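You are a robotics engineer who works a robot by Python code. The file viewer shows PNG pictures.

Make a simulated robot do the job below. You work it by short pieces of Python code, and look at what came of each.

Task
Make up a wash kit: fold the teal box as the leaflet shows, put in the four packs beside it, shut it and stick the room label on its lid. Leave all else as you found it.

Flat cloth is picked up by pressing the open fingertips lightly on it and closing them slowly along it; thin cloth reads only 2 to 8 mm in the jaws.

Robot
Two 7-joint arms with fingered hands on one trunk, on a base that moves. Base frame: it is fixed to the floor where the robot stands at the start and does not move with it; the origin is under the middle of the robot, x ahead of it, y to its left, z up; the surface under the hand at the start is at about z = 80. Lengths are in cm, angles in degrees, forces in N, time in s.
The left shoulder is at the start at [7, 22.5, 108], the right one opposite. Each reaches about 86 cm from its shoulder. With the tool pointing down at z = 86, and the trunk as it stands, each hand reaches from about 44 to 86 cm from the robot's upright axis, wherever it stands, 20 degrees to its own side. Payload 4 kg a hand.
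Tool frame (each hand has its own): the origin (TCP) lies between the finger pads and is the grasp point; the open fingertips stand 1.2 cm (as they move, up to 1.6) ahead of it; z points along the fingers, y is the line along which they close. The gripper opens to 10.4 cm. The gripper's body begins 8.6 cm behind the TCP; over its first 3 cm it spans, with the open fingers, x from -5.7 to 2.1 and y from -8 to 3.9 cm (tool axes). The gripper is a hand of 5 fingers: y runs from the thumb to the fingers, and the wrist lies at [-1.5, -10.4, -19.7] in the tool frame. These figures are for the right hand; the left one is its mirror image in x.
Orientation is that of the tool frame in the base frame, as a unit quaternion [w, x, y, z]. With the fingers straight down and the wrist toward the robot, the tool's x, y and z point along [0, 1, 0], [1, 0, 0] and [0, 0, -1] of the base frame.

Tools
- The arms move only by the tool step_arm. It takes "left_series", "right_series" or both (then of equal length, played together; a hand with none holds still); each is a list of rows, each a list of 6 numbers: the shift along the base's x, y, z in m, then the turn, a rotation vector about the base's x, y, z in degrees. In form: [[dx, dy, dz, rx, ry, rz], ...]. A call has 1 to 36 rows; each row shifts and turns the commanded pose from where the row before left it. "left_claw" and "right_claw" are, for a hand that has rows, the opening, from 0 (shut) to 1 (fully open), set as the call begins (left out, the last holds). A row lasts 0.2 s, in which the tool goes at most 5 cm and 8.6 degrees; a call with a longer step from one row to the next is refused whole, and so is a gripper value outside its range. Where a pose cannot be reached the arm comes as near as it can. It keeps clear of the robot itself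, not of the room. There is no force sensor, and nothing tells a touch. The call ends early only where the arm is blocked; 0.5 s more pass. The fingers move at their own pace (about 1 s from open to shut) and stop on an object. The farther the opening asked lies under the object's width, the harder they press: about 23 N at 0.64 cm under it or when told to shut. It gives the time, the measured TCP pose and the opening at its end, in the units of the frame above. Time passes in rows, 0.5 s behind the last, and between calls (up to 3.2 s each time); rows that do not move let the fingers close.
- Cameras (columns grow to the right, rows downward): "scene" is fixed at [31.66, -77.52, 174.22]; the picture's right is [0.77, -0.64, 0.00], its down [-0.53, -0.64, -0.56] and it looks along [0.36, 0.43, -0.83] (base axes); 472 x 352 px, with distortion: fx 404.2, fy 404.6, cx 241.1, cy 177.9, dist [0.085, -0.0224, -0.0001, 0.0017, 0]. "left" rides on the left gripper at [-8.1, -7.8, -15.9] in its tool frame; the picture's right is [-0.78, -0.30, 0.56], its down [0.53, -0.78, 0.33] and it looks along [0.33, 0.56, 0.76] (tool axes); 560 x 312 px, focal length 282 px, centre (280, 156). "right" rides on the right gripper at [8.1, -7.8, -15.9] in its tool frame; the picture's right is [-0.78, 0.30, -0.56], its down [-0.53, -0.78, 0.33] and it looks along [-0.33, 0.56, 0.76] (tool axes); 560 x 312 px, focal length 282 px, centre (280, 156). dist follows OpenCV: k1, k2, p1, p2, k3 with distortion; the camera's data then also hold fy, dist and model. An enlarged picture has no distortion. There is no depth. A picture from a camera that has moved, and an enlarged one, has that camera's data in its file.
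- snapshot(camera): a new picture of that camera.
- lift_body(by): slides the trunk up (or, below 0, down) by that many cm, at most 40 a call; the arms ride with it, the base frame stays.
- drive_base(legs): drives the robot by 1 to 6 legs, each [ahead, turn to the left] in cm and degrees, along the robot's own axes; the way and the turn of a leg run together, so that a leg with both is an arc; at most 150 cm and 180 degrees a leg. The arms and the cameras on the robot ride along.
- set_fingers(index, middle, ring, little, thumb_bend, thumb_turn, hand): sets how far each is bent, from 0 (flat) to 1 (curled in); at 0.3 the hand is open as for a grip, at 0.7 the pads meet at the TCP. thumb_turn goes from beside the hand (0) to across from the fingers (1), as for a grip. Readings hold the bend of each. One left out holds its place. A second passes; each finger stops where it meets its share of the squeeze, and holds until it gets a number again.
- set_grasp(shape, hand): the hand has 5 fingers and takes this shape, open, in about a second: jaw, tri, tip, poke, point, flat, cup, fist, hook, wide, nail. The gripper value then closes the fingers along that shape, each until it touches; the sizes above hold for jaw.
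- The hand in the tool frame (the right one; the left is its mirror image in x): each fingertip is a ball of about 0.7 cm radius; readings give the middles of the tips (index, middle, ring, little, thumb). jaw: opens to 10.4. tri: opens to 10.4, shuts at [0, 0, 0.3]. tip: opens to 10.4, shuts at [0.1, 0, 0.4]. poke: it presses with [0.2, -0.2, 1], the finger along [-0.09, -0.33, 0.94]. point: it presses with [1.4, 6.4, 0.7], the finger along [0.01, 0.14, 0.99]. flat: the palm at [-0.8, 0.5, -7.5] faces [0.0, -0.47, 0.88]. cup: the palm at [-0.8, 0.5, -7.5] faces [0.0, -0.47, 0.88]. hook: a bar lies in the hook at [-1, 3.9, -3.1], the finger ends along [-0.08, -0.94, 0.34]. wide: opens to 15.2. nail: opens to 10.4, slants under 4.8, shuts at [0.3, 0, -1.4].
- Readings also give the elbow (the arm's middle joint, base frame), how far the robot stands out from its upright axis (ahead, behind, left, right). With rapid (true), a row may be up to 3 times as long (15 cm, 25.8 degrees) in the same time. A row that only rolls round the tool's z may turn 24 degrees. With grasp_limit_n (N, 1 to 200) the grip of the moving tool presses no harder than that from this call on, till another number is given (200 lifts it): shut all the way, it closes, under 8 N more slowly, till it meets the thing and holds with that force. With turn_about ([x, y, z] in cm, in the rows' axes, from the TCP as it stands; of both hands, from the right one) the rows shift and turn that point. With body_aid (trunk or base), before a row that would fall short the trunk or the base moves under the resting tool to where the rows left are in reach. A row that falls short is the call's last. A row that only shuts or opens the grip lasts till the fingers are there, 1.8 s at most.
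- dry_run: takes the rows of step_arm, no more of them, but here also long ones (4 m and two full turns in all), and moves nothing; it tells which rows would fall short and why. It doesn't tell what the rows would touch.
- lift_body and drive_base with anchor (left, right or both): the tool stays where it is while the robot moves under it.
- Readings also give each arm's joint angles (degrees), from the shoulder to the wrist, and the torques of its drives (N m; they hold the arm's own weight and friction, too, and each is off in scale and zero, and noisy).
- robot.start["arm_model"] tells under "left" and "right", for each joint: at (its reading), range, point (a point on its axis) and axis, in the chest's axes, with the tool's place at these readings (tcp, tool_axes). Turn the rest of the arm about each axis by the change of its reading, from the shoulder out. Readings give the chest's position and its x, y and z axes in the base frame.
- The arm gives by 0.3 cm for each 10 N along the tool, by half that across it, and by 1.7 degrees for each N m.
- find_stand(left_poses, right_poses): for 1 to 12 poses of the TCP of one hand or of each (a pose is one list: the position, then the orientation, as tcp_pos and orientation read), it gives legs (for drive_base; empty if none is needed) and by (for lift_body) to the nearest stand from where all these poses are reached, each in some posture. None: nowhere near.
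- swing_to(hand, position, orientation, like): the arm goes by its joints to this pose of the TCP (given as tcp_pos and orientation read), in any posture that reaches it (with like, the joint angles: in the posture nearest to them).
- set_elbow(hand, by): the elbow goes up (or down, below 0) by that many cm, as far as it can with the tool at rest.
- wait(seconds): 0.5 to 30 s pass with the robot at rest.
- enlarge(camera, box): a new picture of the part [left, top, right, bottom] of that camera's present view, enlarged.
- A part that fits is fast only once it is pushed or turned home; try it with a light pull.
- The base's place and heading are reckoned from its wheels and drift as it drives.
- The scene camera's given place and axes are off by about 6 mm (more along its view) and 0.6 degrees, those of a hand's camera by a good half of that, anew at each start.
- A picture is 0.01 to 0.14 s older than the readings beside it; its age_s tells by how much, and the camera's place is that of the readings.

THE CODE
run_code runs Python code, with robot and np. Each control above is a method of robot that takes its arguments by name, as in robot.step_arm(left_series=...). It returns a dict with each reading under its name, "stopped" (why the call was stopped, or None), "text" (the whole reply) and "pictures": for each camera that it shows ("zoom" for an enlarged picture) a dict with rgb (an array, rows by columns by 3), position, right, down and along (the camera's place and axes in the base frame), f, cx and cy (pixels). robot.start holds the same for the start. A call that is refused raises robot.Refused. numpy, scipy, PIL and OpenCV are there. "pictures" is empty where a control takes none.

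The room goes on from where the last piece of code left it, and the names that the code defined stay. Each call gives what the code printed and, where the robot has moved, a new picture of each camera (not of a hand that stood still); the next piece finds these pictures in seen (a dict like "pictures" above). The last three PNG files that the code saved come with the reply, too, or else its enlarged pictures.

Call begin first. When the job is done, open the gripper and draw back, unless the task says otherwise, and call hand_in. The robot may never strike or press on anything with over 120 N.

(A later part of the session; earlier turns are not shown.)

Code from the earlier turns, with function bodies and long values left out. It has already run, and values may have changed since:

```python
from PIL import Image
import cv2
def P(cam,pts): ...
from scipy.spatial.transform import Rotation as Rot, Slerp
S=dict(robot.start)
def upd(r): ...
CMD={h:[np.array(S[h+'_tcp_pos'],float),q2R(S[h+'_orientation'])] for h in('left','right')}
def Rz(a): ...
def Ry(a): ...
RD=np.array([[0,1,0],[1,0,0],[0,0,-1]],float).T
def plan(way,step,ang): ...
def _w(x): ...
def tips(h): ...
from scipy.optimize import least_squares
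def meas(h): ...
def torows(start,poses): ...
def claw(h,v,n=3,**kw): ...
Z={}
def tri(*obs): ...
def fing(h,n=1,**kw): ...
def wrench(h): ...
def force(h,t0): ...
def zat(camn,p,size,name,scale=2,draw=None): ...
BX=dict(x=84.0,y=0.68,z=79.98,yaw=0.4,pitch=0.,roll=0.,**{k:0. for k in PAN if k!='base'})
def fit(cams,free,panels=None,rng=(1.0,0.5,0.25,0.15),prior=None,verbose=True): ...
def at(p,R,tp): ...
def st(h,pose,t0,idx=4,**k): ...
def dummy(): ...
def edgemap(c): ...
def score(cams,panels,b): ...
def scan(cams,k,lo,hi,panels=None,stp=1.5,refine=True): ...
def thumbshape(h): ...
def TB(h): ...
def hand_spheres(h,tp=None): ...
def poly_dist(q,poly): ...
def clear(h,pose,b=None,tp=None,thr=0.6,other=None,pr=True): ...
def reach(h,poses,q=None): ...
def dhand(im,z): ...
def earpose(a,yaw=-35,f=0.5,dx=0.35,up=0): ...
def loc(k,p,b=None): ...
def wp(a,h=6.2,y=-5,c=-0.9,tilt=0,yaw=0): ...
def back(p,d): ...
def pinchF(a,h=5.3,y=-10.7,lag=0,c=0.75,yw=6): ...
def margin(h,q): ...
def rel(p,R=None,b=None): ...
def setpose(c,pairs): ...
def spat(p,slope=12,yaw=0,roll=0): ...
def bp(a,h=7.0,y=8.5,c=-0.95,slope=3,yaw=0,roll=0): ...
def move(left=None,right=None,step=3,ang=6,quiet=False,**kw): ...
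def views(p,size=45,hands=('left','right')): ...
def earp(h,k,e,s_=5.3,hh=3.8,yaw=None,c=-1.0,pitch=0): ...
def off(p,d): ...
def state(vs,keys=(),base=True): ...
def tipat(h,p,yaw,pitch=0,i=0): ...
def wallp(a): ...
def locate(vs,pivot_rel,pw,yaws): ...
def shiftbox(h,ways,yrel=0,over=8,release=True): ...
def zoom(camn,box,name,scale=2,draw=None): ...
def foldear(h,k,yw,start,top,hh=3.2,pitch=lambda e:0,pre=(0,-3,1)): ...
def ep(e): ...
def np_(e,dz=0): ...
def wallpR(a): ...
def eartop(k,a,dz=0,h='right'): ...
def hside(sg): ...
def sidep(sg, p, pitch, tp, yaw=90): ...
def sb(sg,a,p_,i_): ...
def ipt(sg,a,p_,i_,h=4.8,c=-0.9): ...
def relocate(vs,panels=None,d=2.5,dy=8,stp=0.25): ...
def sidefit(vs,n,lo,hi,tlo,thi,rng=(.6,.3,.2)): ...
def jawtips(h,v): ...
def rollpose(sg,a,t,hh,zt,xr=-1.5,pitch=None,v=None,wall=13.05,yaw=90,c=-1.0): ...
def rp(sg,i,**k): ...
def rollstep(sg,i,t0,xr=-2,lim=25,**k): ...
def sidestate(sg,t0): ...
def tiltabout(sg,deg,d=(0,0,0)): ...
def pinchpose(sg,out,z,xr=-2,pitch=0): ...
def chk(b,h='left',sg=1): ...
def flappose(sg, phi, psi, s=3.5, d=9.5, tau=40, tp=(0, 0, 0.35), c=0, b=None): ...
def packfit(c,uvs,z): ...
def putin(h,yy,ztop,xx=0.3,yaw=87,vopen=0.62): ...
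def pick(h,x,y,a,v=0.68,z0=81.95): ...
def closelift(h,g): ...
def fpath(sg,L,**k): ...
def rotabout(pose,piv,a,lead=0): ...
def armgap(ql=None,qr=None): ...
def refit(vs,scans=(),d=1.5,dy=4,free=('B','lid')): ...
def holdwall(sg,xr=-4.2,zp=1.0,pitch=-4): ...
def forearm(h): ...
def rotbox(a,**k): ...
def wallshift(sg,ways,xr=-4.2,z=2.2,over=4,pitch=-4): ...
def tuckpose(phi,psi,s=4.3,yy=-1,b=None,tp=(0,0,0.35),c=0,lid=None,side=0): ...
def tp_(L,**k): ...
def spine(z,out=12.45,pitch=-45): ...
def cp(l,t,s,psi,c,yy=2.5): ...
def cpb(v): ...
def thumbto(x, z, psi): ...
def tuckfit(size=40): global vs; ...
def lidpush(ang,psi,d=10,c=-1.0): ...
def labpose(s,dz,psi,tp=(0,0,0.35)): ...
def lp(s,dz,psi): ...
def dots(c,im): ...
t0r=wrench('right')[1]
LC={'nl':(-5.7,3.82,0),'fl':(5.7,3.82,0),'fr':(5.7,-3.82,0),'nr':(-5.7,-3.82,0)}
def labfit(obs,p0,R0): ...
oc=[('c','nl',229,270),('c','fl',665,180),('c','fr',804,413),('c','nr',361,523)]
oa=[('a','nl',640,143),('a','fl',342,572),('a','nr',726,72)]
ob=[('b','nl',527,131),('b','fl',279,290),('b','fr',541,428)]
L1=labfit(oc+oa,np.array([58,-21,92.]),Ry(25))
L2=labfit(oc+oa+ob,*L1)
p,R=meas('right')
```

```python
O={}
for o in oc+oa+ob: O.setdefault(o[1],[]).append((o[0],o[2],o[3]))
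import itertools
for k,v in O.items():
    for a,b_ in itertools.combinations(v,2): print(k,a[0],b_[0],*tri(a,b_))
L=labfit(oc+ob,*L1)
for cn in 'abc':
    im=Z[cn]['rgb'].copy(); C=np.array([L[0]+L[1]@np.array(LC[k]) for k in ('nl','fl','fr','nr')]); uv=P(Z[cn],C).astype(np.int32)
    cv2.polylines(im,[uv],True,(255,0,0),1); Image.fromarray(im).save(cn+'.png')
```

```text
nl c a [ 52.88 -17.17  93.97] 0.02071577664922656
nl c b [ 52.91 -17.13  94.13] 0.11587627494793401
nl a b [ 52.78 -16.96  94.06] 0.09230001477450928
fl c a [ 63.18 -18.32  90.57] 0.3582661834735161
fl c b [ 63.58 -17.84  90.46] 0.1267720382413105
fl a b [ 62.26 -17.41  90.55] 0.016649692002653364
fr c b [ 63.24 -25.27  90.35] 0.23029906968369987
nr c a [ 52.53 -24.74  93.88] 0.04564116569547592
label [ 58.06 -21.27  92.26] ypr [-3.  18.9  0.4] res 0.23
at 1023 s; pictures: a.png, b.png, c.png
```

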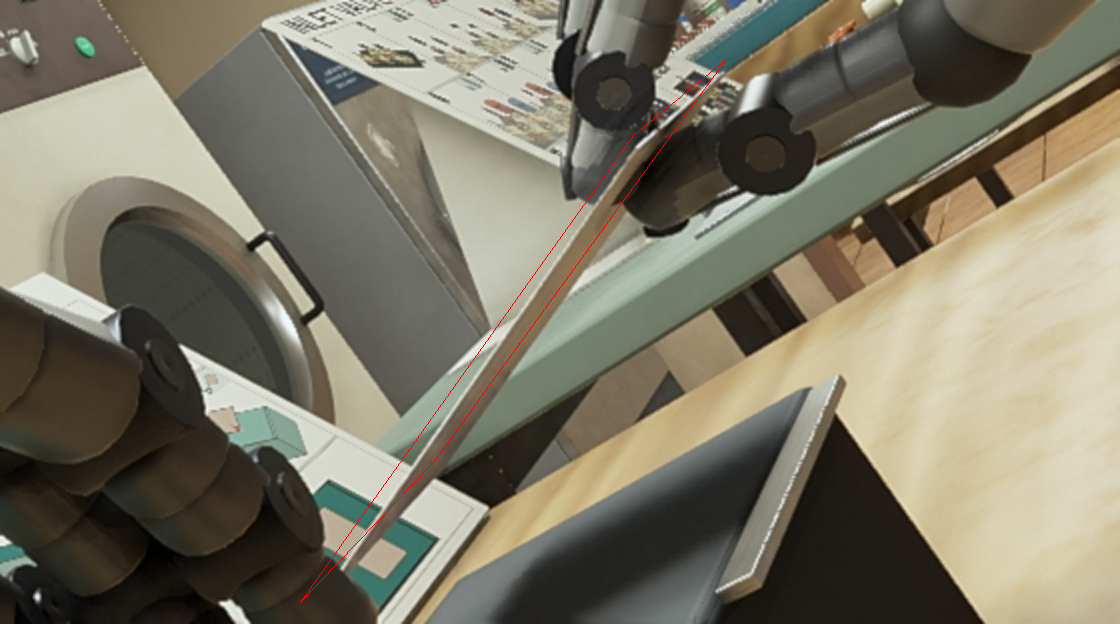

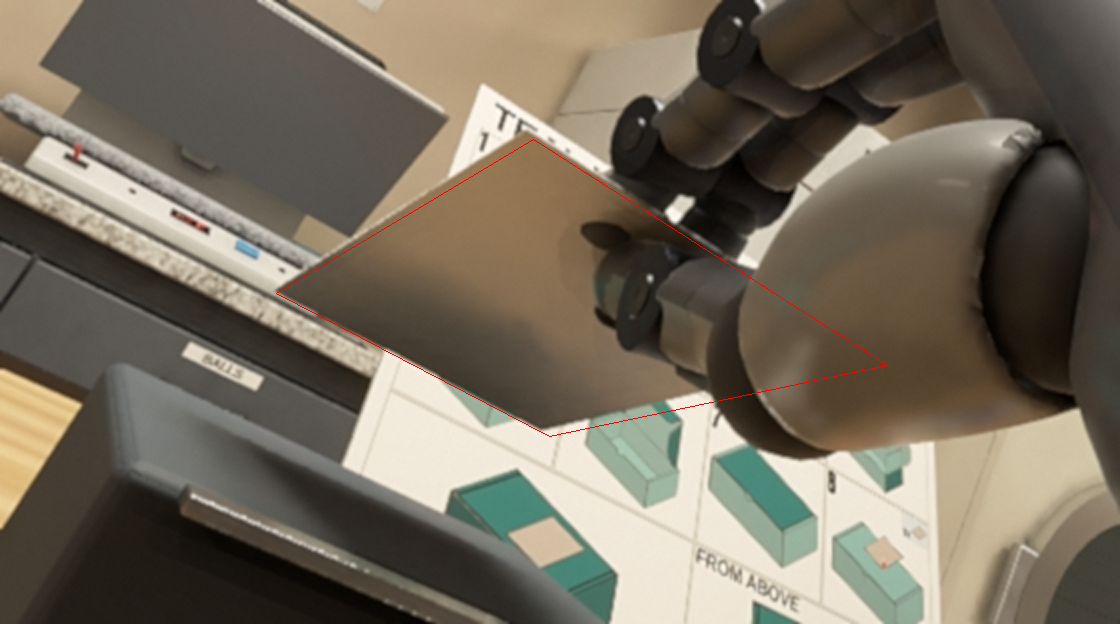

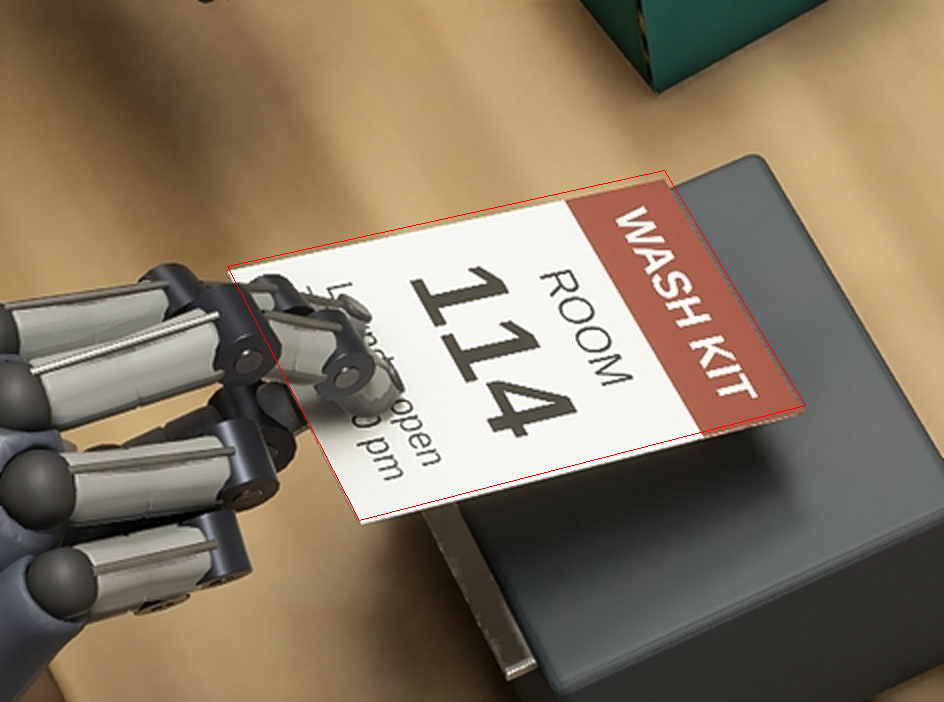

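```python
L=labfit(oc+oa[:1]+oa[2:],*L1); p,R=meas('right'); LH=(R.T@(L[0]-p),R.T@L[1])
pl_=CMD['left']
lw=rel((3,7,15),Rz(-85)@Ry(-25)@RD)
move(left=[(pl_[0]+[0,8,5],pl_[1]),lw],step=3,ang=6)
upd(robot.set_grasp(shape='poke',hand='left')); print(np.array(S['left_fingertips']))
TGT=np.array([-0.15,-1.95]); ZL=7.72
def labhand(far_h,tilt,dx=0,dy=0,dyaw=0):
    Rl=Rz(BX['yaw']+dyaw)@Ry(tilt); far=rel((TGT[0]+5.7+dx,TGT[1]+dy,ZL+far_h)); c=far-Rl@np.array([5.7,0,0])
    R=Rl@LH[1].T; return (c-R@LH[0],R)
g=labhand(2.0,24); print(g[0]); p,R=CMD['right']
way=[(p+[2,3,1.5],R),((p+g[0])/2+[0,0,1.5],g[1]),(g[0]+[0,0,1],g[1]),g]
pl=plan({'right':_w(way)},2,4); r=robot.dry_run(right_series=torows(CMD['right'],pl['right'])); print(r['text'][:200])
if 'short' not in r['text']: move(right=way,step=1.5,ang=3); forearm('right')
Z['a']=zat('left',rel((0,-2,10)),26,'a.png',2); Z['b']=zat('right',rel((0,-2,10)),26,'b.png',2); Z['c']=zat('scene',rel((0,-2,9)),30,'c.png',2)
```

```text
label [ 58.06 -21.23  91.97] ypr [-2.9 20.1  0.4] res 0.06
left at [77.44 11.65 94.67] err [ 0.18  0.2  -0.31] ang 0.2 q [52, 39, -53, 75, 116, -61, -70]
[[-0.27  0.64  0.53]
 [ 0.91 -0.27 -4.54]
 [ 2.43 -0.75 -4.93]
 [ 3.75 -0.88 -5.68]
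 [-1.    0.04 -3.79]]
[70.97  2.36 94.35]
every row is in reach
right fingertips at the last pose, as now bent (base frame): [[71.1, -6.8, 94.9], [70.8, -8.7, 94.7], [63.8, -9.3, 96.4], [63.2, -10.4, 96.4], [70.4, -7.5, 94.0]]
right at [70.85  2.28 94.48] err [-0.12 -0.08  0.13] ang 0.4 q [25, 15, -78, 97, -80, -75, 97]
elbow [ 40. -29.  94.] wrist [49.  0. 91.] axis-to-dispenser 9.3
at 1033 s; pictures: scene, right, left, a.png, b.png, c.png
```

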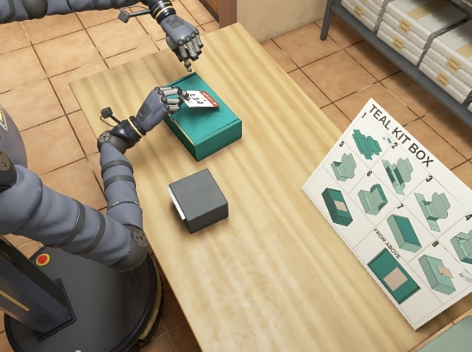

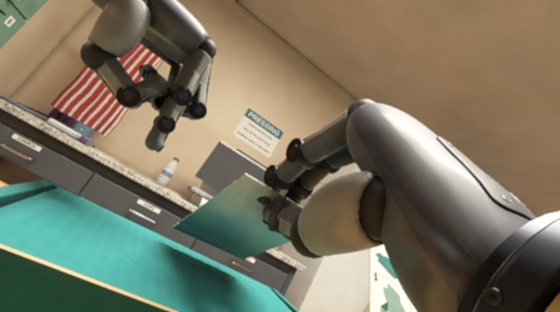

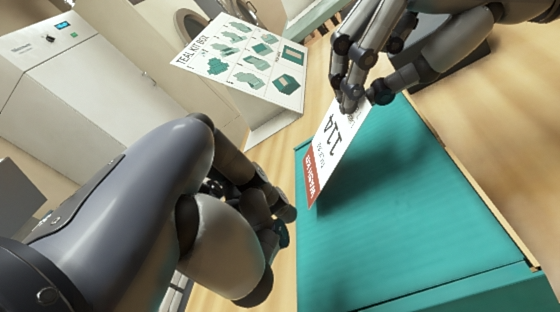

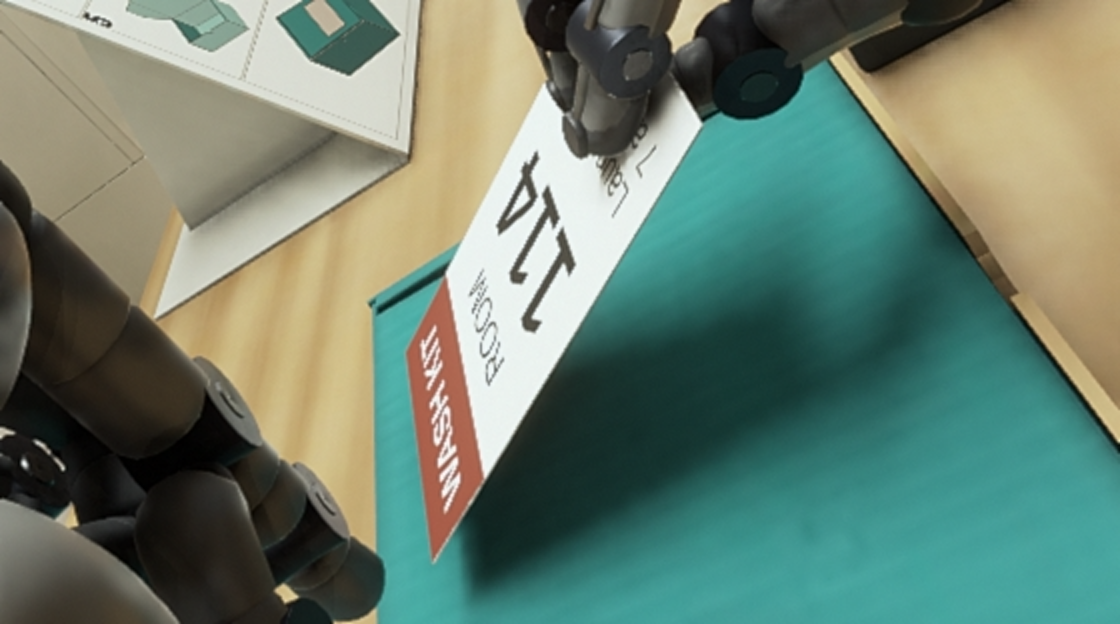

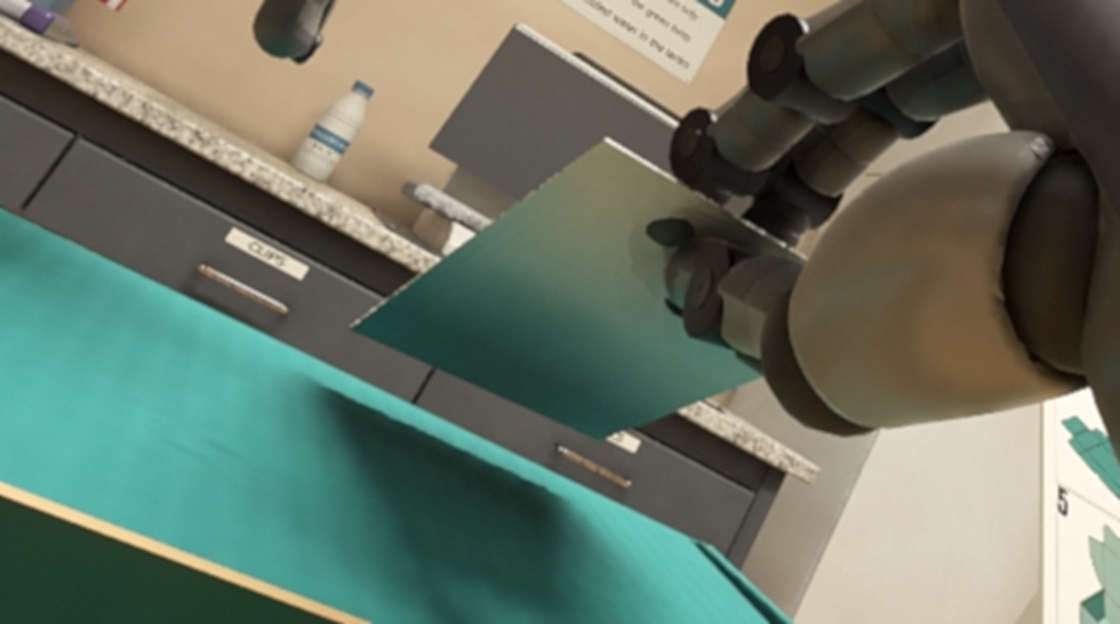

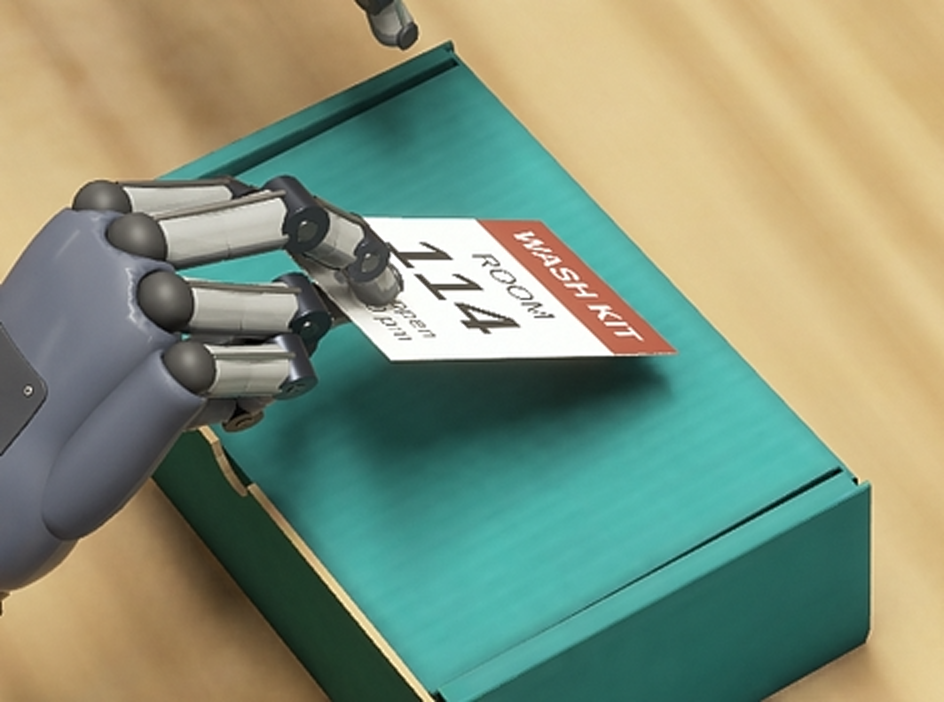

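```python
oa=[('a','fl',434,563),('a','fr',407,352),('a','nl',703,122)]; oc=[('c','fl',541,221),('c','fr',678,353),('c','nr',390,360)]; ob=[('b','nl',607,139),('b','fl',352,327),('b','fr',600,439)]
vs=views(rel((0,0,6)),42); fit(vs,['x','y','yaw','F','B','lid'],['base','F','lid','SL','SR','PL','PR'],rng=(.5,.3,.15)); print(BX['B']+BX['lid'])
def labrel(L):
    for k in LC: print(k,loc('base',L[0]+L[1]@np.array(LC[k])),end=' ')
    print()
L=labfit(oa+oc,rel((0,-2,12)),Ry(25)); labrel(L)
L2=labfit(oa+oc+ob,*L); labrel(L2)
p,R=meas('right'); LH=(R.T@(L[0]-p),R.T@L[1]); print('pinch on label',L[1].T@(p+R@np.array([0,0,0.3])-L[0]))
```

```text
fit {'x': 74.56, 'y': 4.26, 'yaw': 3.27, 'F': 90.44, 'B': 92.38, 'lid': 90.17} n 554 inl 0.74
182.54066775073176
label [74.77  2.43 91.81] ypr [ 3.9 30.7 -2.4] res 0.08
nl [-4.92  1.91 14.6 ] fl [4.87 2.03 8.77] fr [ 5.13 -5.6   9.05] nr [-4.67 -5.72 14.88] 
label [74.74  2.44 91.96] ypr [ 4.  30.4 -2.1] res 0.23
nl [-4.96  1.92 14.74] fl [4.87 2.05 8.97] fr [ 5.12 -5.58  9.21] nr [-4.72 -5.71 14.98] 
pinch on label [-4.44  0.1   0.36]
at 1033 s; pictures: 1462_zoom.png, 1463_zoom.png, 1464_zoom.png
```

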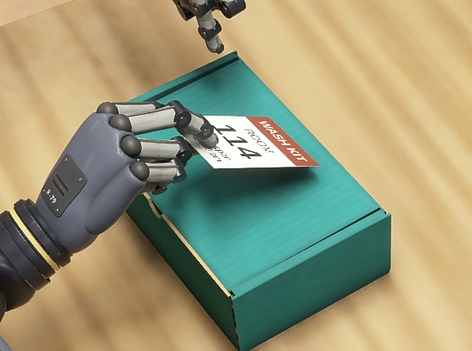

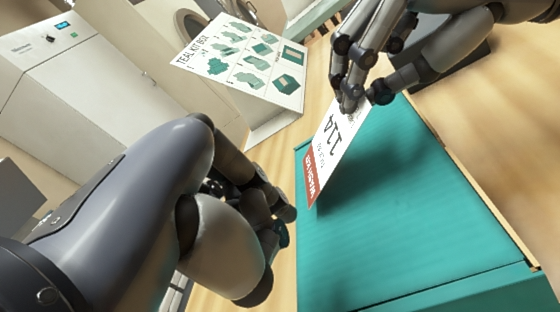

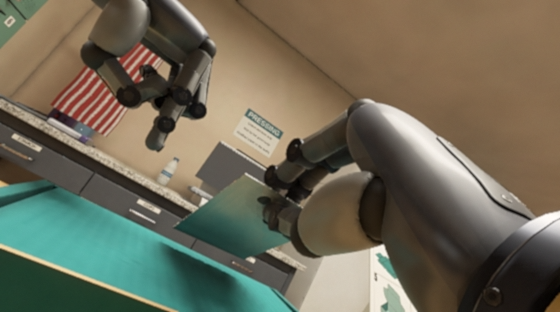

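```python
e=meas('right')[0]-CMD['right'][0]
pin=L[1].T@(p+R@np.array([0,0,0.3])-L[0])
Rh=Rz(BX['yaw'])@Ry(30.5)@LH[1].T
print('psi',np.degrees(np.arccos(-Rh[2,2])))
def labarc(t,h=0,Rh=Rh):
    Rl=Rz(BX['yaw'])@Ry(t); far=rel((TGT[0]+5.7,TGT[1],ZL+h)); w=far+Rl@(pin-[5.7,0,0])
    q=at(w,Rh,(0,0,0.3)); return (q[0]-e,q[1])
move(right=[labarc(30.5,0.7),labarc(30.5,0)]+[labarc(t) for t in (27,23,19,15)],step=0.4,ang=2); forearm('right')
Z['a']=zat('left',rel((0,-2,9)),22,'a.png',2); Z['b']=zat('right',rel((-2,-2,9)),20,'b.png',2); Z['c']=zat('scene',rel((0,-2,8)),28,'c.png',2)
```

```text
psi 70.14017440006698
right at [70.24  2.29 90.71] err [-0.12  0.03  0.07] ang 0.3 q [23, 13, -79, 90, -84, -78, 104]
elbow [ 39. -28.  94.] wrist [48.  1. 88.] axis-to-dispenser 9.1
at 1036 s; pictures: scene, right, a.png, b.png, c.png
```

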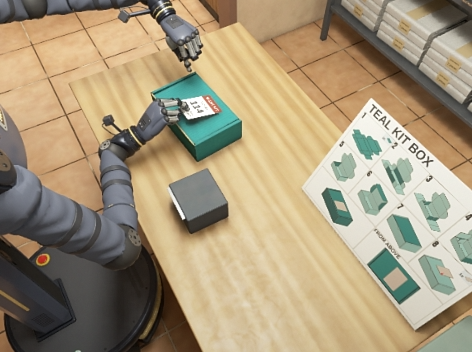

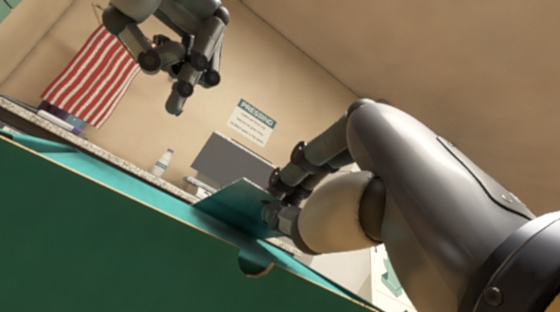

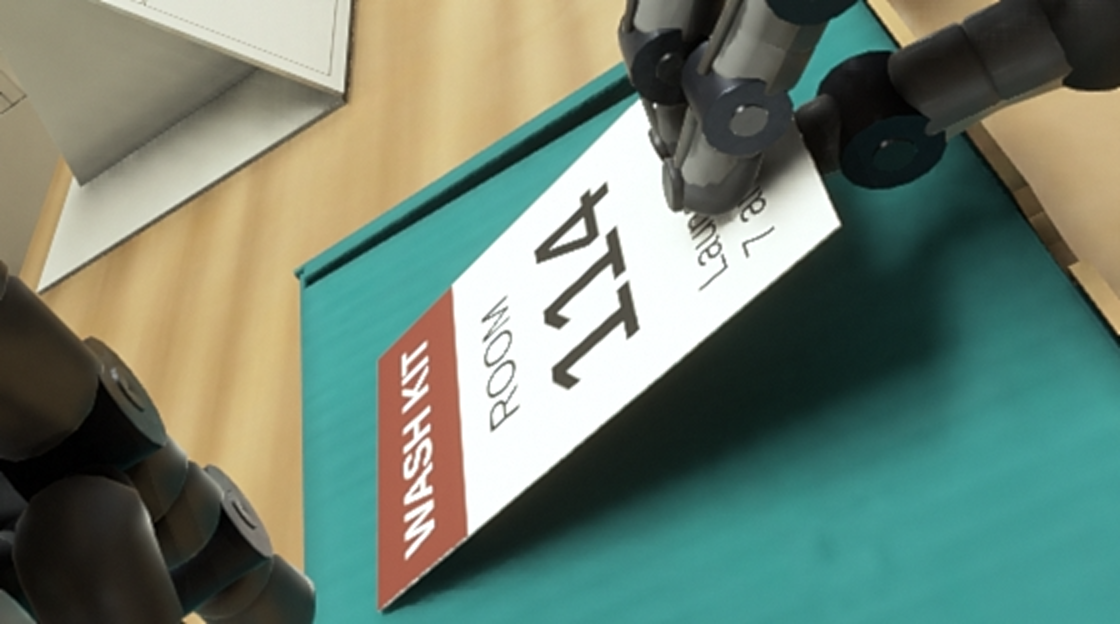

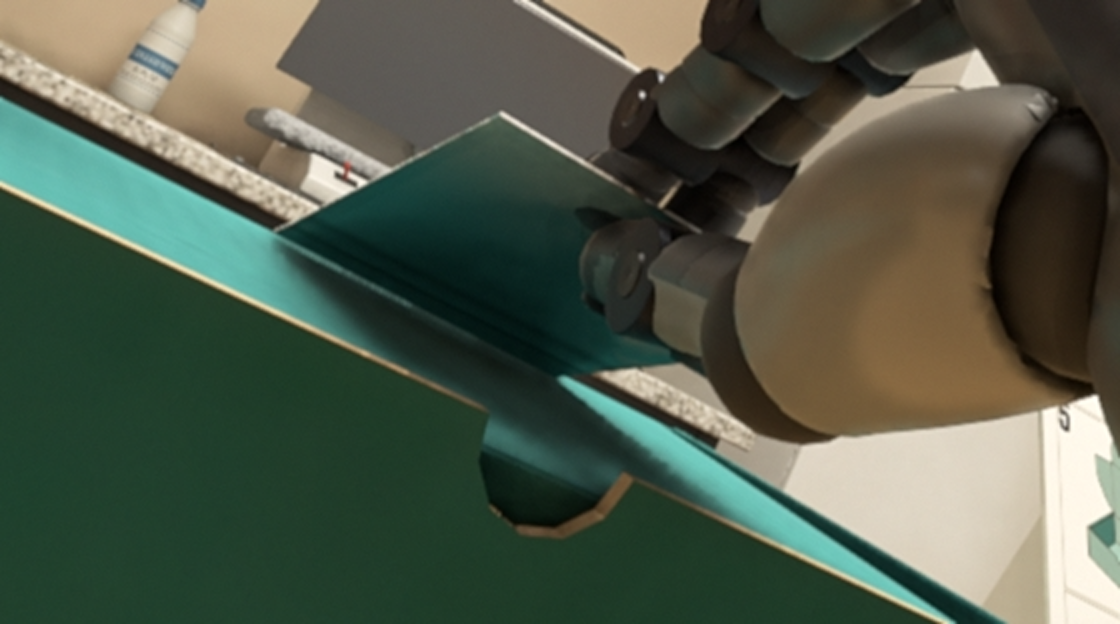

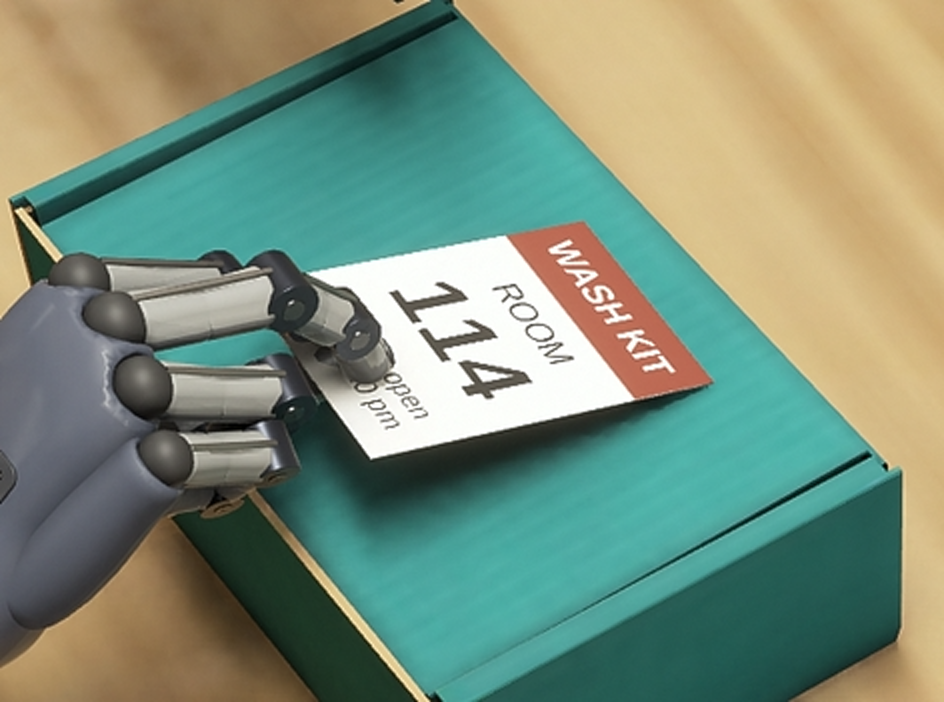

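```python
oa=[('a','fl',381,611),('a','fr',379,357),('a','nl',841,224)]; oc=[('c','fl',584,222),('c','fr',713,383),('c','nr',371,459)]; ob=[('b','nl',501,113),('b','fl',275,231),('b','fr',558,375)]
L=labfit(oa+oc,rel((0,-2,9)),Ry(15)); labrel(L)
p,R=meas('right'); print('pinch on label',L[1].T@(p+R@np.array([0,0,0.3])-L[0]))
PK_=np.array(S['left_fingertips'][0])
def poke(x,y,z,pitch=-12,yaw=-88): return at(rel((x,y,z)),Rz(BX['yaw']+yaw)@Ry(pitch)@RD,PK_)
reach('left',[poke(3.5,-2,9.3),poke(3.5,-4.6,8.5),poke(-4.5,-4.6,8.5)]); print(clear('left',poke(3.5,-2,9.3),thr=2.5,pr=False))
```

```text
label [74.68  2.02 89.07] ypr [ 0.3 16.9  0.4] res 0.07
nl [-5.25  1.85 10.77] fl [5.64 1.28 7.46] fr [ 5.22 -6.35  7.4 ] nr [-5.67 -5.78 10.72] 
pinch on label [-4.43  0.3   0.27]
  ik [ 55.  23. -58.  68.  95. -62. -59.] e 0.0 a 0.0 elbow [ 52.  34. 107.]
  ik [ 55.  19. -57.  65.  92. -62. -59.] e 0.0 a 0.0 elbow [ 53.  31. 106.]
  ik [ 48.  28. -59.  88.  85. -57. -44.] e 0.0 a 0.0 elbow [ 49.  36. 104.]
{('indT', 'lid'): 1.1, ('ind2', 'lid'): 2.3, ('ind3', 'lid'): 1.7}
at 1036 s; pictures: none, as the robot has not moved
```

```python
Rh2=Rz(3.3)@Rh
move(right=[labarc(15,0,Rh2),labarc(13,0,Rh2),labarc(11,0,Rh2)],step=0.25,ang=1.0); forearm('right')
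Z['a']=zat('left',rel((0,-2,9)),24,'a.png',2); Z['b']=zat('right',rel((-2,-2,9)),20,'b.png',2); Z['c']=zat('scene',rel((0,-2,8)),28,'c.png',2)
```

```text
right at [70.18  2.13 90.1 ] err [ 0.   -0.1   0.14] ang 0.2 q [23, 15, -80, 90, -85, -76, 107]
elbow [ 39. -29.  94.] wrist [48. -0. 87.] axis-to-dispenser 8.6
at 1038 s; pictures: scene, right, a.png, b.png, c.png
```

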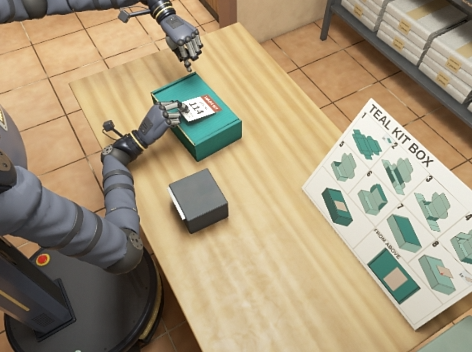

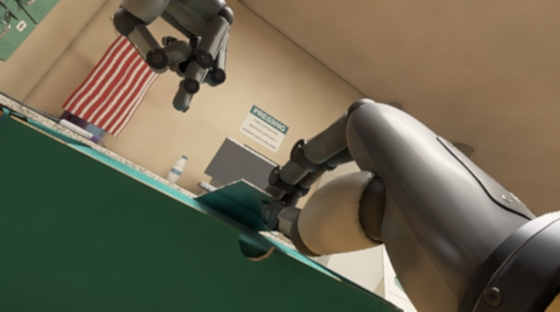

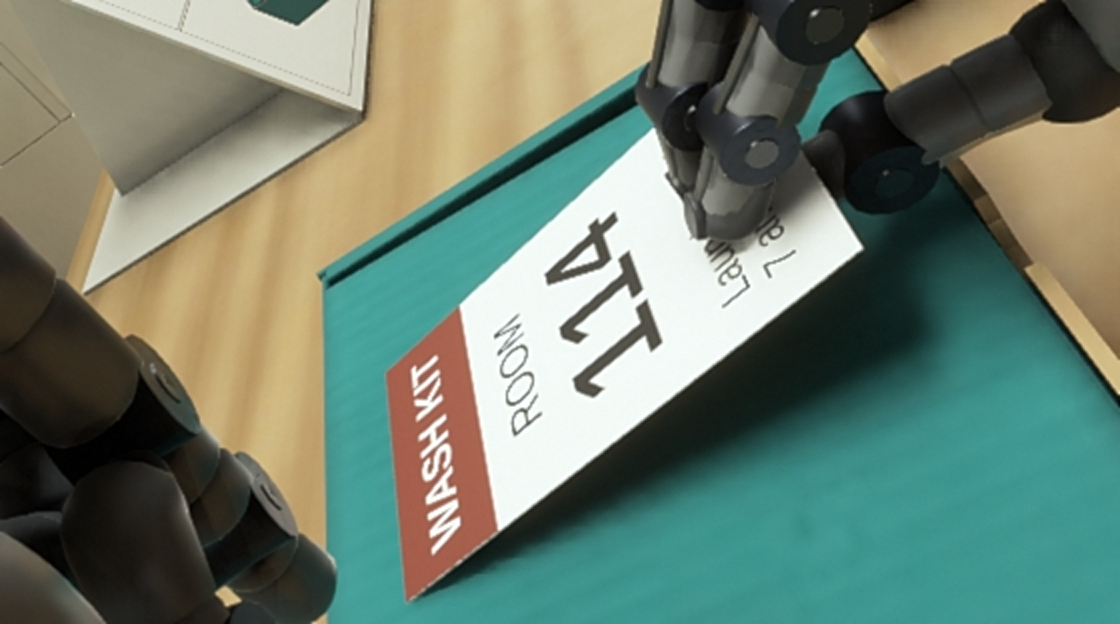

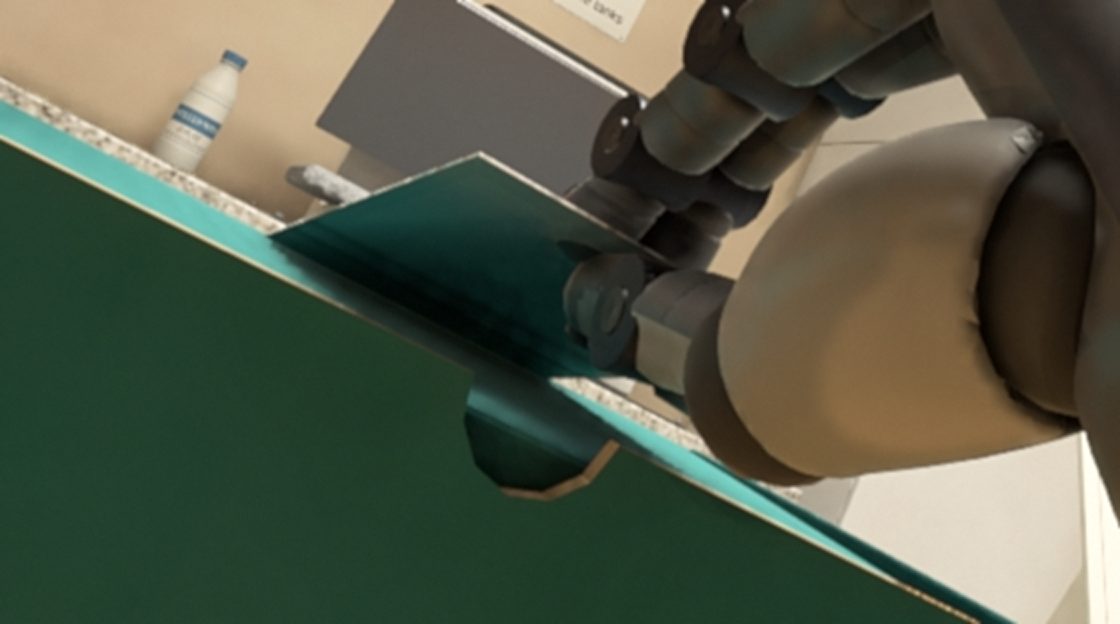

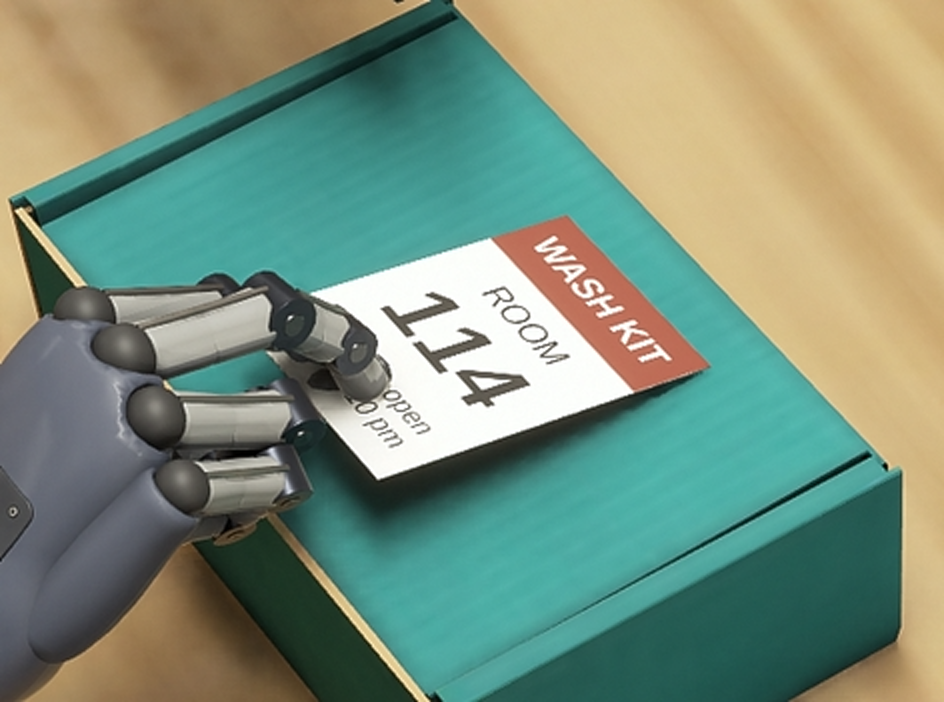

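```python
oa=[('a','fl',408,601),('a','fr',386,372),('a','nl',864,248)]; oc=[('c','fl',567,215),('c','fr',711,369),('c','nr',378,479)]
L=labfit(oa+oc,rel((0,-2,9)),Ry(15)); labrel(L); print(BX['yaw'])
p,R=meas('right'); print('pinch on label',L[1].T@(p+R@np.array([0,0,0.3])-L[0]))
```

```text
label [74.58  2.25 88.62] ypr [ 3.8 12.7 -0.1] res 0.06
nl [-5.69  1.75  9.89] fl [5.43 1.86 7.38] fr [ 5.5  -5.78  7.39] nr [-5.62 -5.88  9.9 ] 
3.2654877509562605
pinch on label [-4.32  0.17  0.44]
at 1038 s; pictures: none, as the robot has not moved
```

```python
move(left=[poke(4.2,-1,12),poke(4.2,-2,9.8)],step=1.5,ang=4)
el=meas('left')[0]-CMD['left'][0]; el[2]=0
def pk(x,y,z): q=poke(x,y,z); return (q[0]-el,q[1])
move(left=pk(4.2,-2,9.3),step=0.4,quiet=True); t0=wrench('left')[1]
for z in (8.9,8.6,8.35,8.1,7.9,7.7):
    F=st('left',pk(4.2,-2,z),t0,idx=0,step=0.3)
    if F[2]>5: break
zp=z
print({k:v for k,v in S.items() if k.startswith('right') and 'bend' in k or 'finger' in k and k.startswith('right')})
Z['a']=zat('right',rel((0,-2,9)),24,'a.png',2); Z['c']=zat('scene',rel((0,-2,8)),28,'c.png',2)
```

```text
left at [79.19  3.   90.07] err [0.08 0.32 0.02] ang 0.5 q [60, 24, -64, 66, 102, -59, -61]
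err [0.07 0.23 0.04] tip [78.87  2.41 88.92] F [-0.2  0.4  1.3]
err [0.13 0.2  0.3 ] tip [79.01  2.46 88.84] F [-0.3  0.1  4.8]
err [0.36 0.09 0.42] tip [79.24  2.35 88.71] F [-1.   1.2  8.5]
{'right_bend': [0.7, 0.71, 1.0, 1.0, 0.71, 1.0], 'right_fingertips': [[0.95, 0.36, 0.45], [-0.61, 0.39, 0.43], [-2.47, -0.35, -6.62], [-3.72, -0.68, -7.07], [0.08, -0.58, 0.26]]}
at 1042 s; pictures: scene, left, a.png, c.png
```

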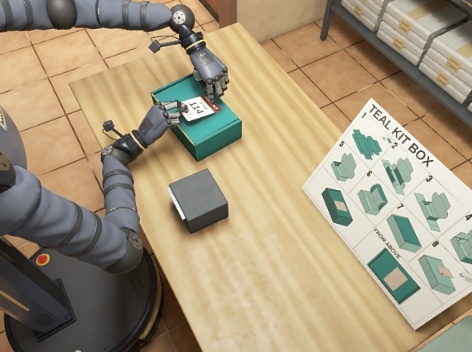

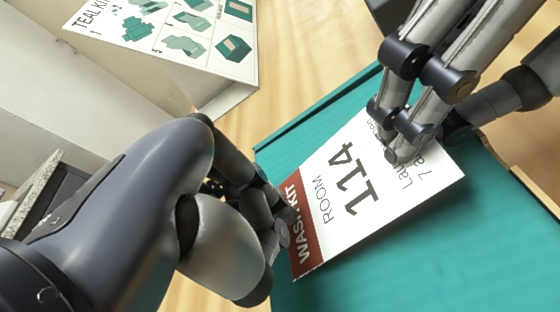

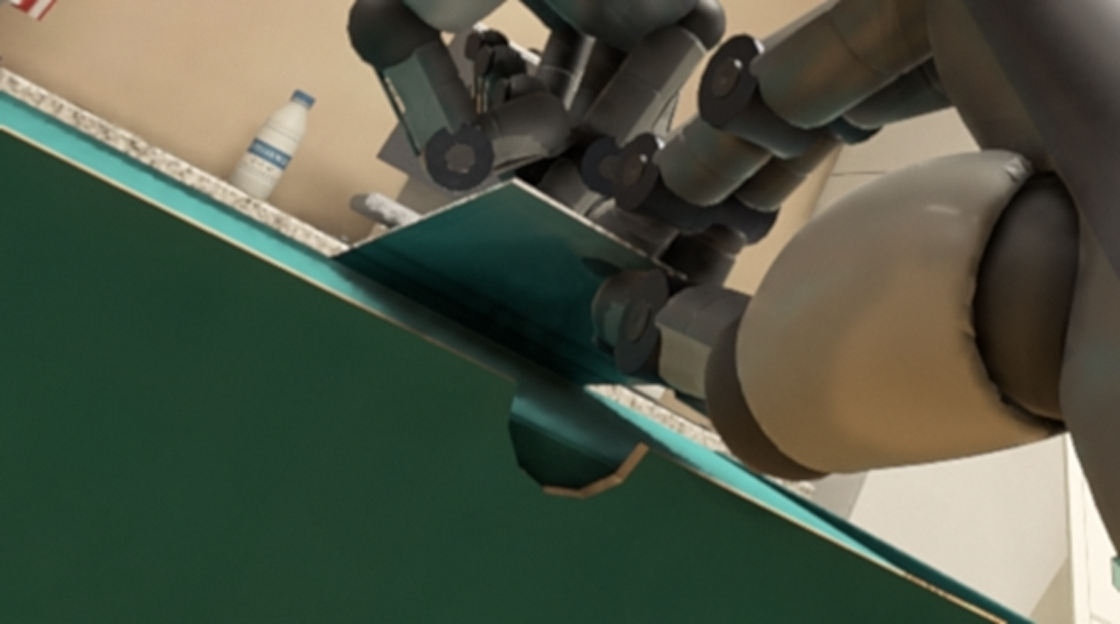

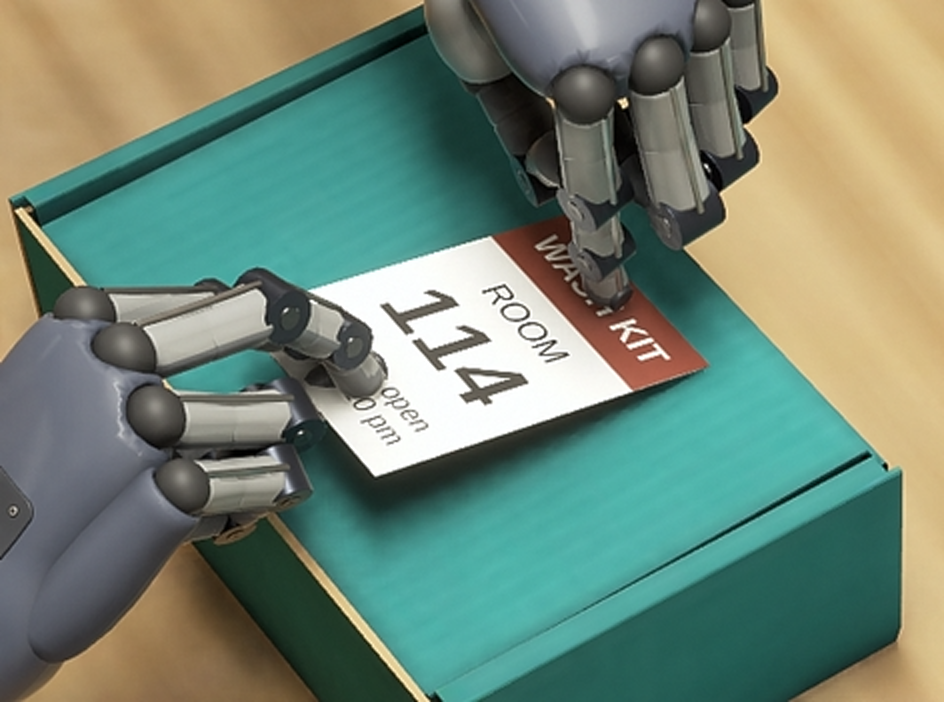

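```python
fing('right',1,index=0.55,middle=0.55); print(np.array(S['right_fingertips'])[[0,1,4]],S['right_bend'])
Z['a']=zat('left',rel((-2,-2,9)),22,'a.png',2)
p,R=CMD['right']; d=Rz(BX['yaw'])@np.array([-1,0,0.])
pl_=CMD['left']
move(right=(p+d*1.4,R),step=0.3,quiet=True)
move(right=(p+d*3.2+[0,0,0.2],R),left=(pl_[0]+[0,0,-0.15],pl_[1]),step=0.3,quiet=True)
print(np.round(force('left',t0),1))
Z['b']=zat('left',rel((-2,-2,8)),24,'b.png',2); Z['c']=zat('scene',rel((0,-2,8)),28,'c.png',2)
```

```text
[[ 1.11  1.77  0.61]
 [-0.39  2.3   0.35]
 [-0.02 -0.77  0.31]] [0.59, 0.57, 1.0, 1.0, 0.7, 1.0]
[-0.4  0.7  4.6]
at 1047 s; pictures: scene, right, left, a.png, b.png, c.png
```

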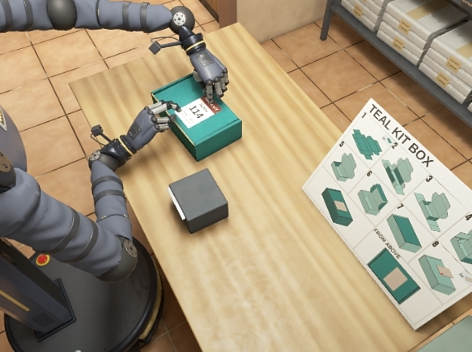

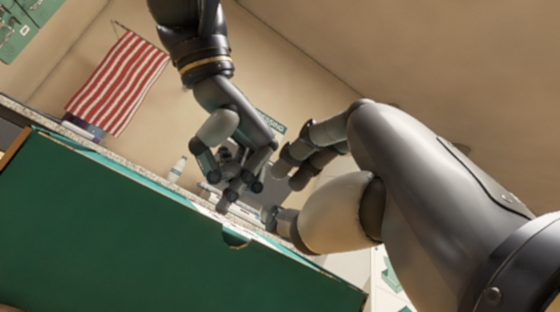

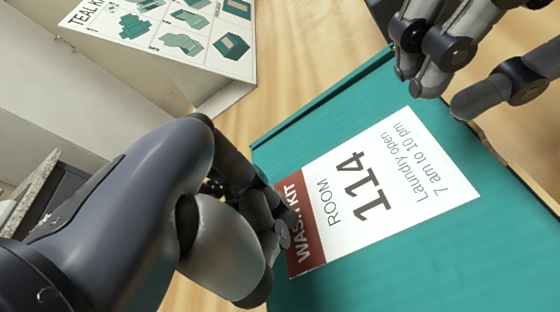

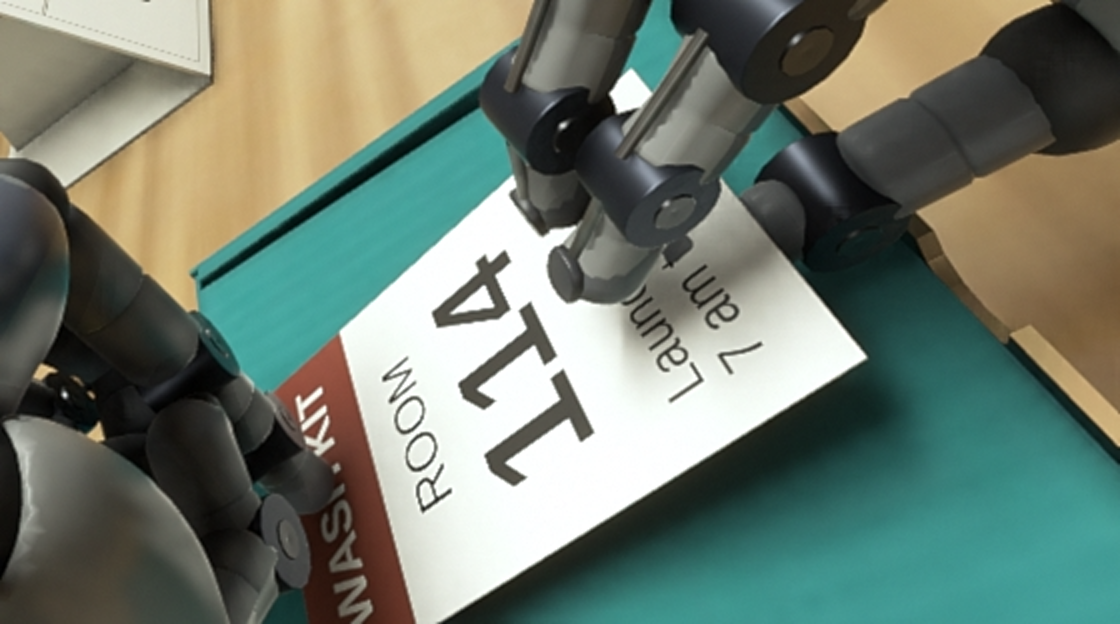

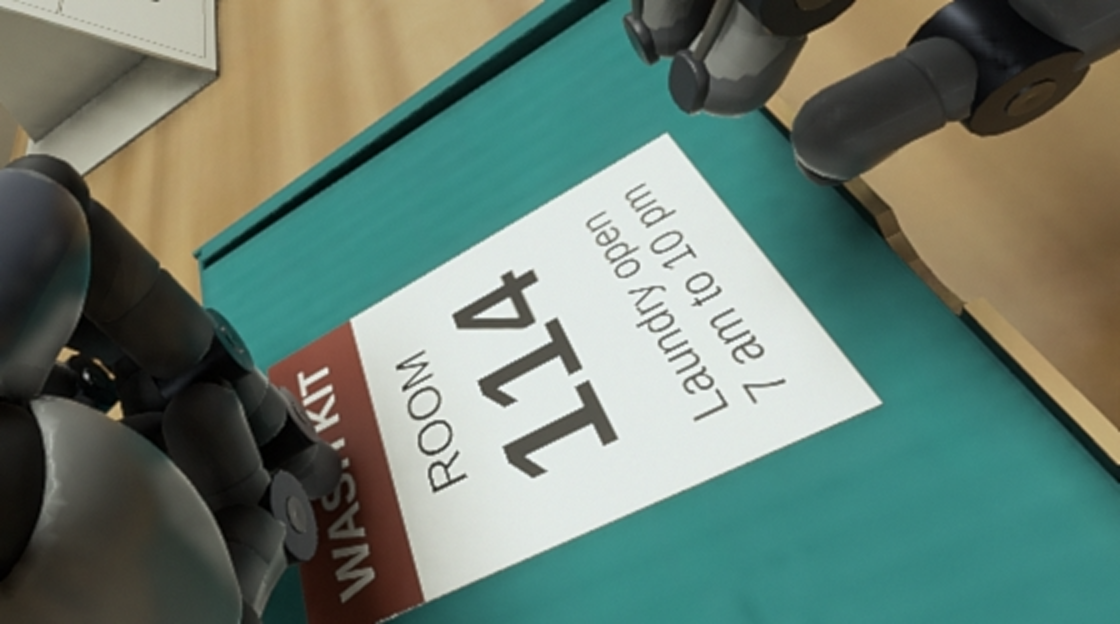

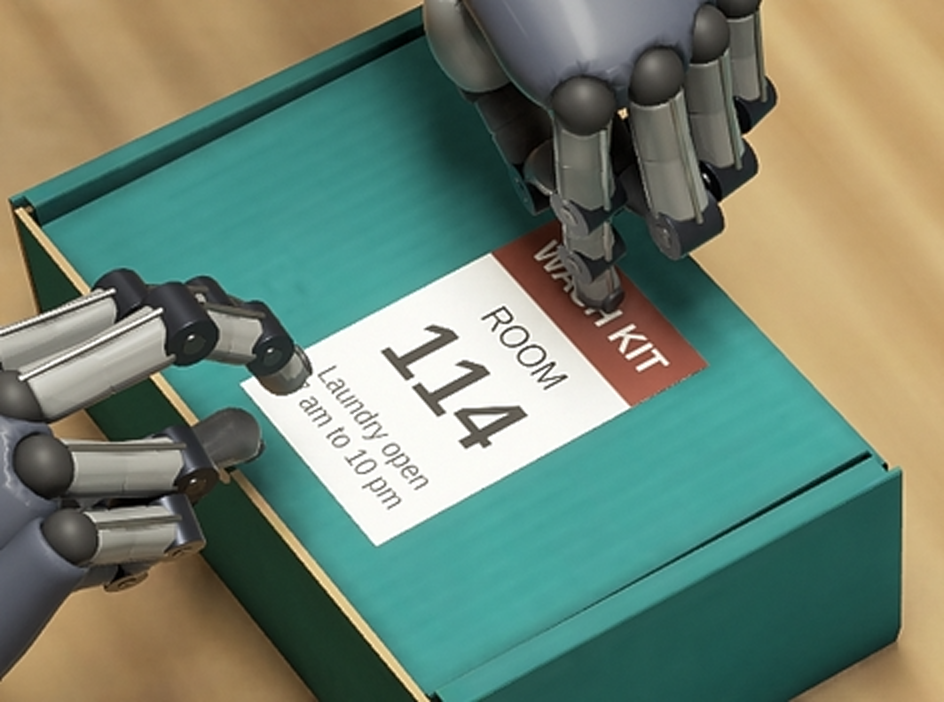

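```python
p,R=CMD['right']
move(right=[(p+[-1,0,3],R),(p+[-3,-8,8],R),(np.array([63,-22,98.]),Rz(0)@Ry(-60)@RD)],step=2.5,ang=5); forearm('right')
# press harder where the finger is
for z in (8.0,7.85):
    F=st('left',pk(4.2,-2,z),t0,idx=0,step=0.2)
    if F[2]>9: break
upd(robot.wait(seconds=1.0))
def press(x,y,fmax=8,first=False):
    zc=8.6+(x-4.2)*0.04
    p,R=CMD['left']; move(left=[(p+[0,0,1.6],R),pk(x,y,zc+1.2),pk(x,y,zc+0.45)],step=0.8,quiet=True); t_=wrench('left')[1]
    z=zc-0.05
    for i in range(7):
        z-=0.2; move(left=pk(x,y,z),step=0.3,quiet=True); F=force('left',t_)
        if F[2]>fmax: break
    claw('left',None,n=1) if False else upd(robot.wait(seconds=0.6))
    print((x,y),'z %.2f'%z,'tip',loc('base',tips('left')[0]),'F',np.round(F,1))
press(2,-2); press(-0.2,-2)
Z['c']=zat('scene',rel((0,-2,8)),30,'c.png',2); Z['b']=zat('left',rel((-2,-2,8)),26,'b.png',2)
```

```text
right at [ 63.   -21.92  98.36] err [0.   0.08 0.36] ang 0.4 q [16, 64, -74, 134, -70, -75, 107]
elbow [ 31. -51. 108.] wrist [ 41. -24.  99.] axis-to-dispenser 16.4
err [0.15 0.23 0.49] tip [78.99  2.18 88.43] F [-0.6 -0.1  7.9]
err [0.17 0.18 0.59] tip [79.09  2.23 88.41] F [-0.5 -1.3  8.9]
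(2, -2) z 7.86 tip [ 1.93 -1.84  8.49] F [-1.1 -0.9  8.9]
(-0.2, -2) z 7.57 tip [-0.11 -1.83  8.24] F [-1.   1.4  9.6]
at 1062 s; pictures: scene, right, left, c.png, b.png
```

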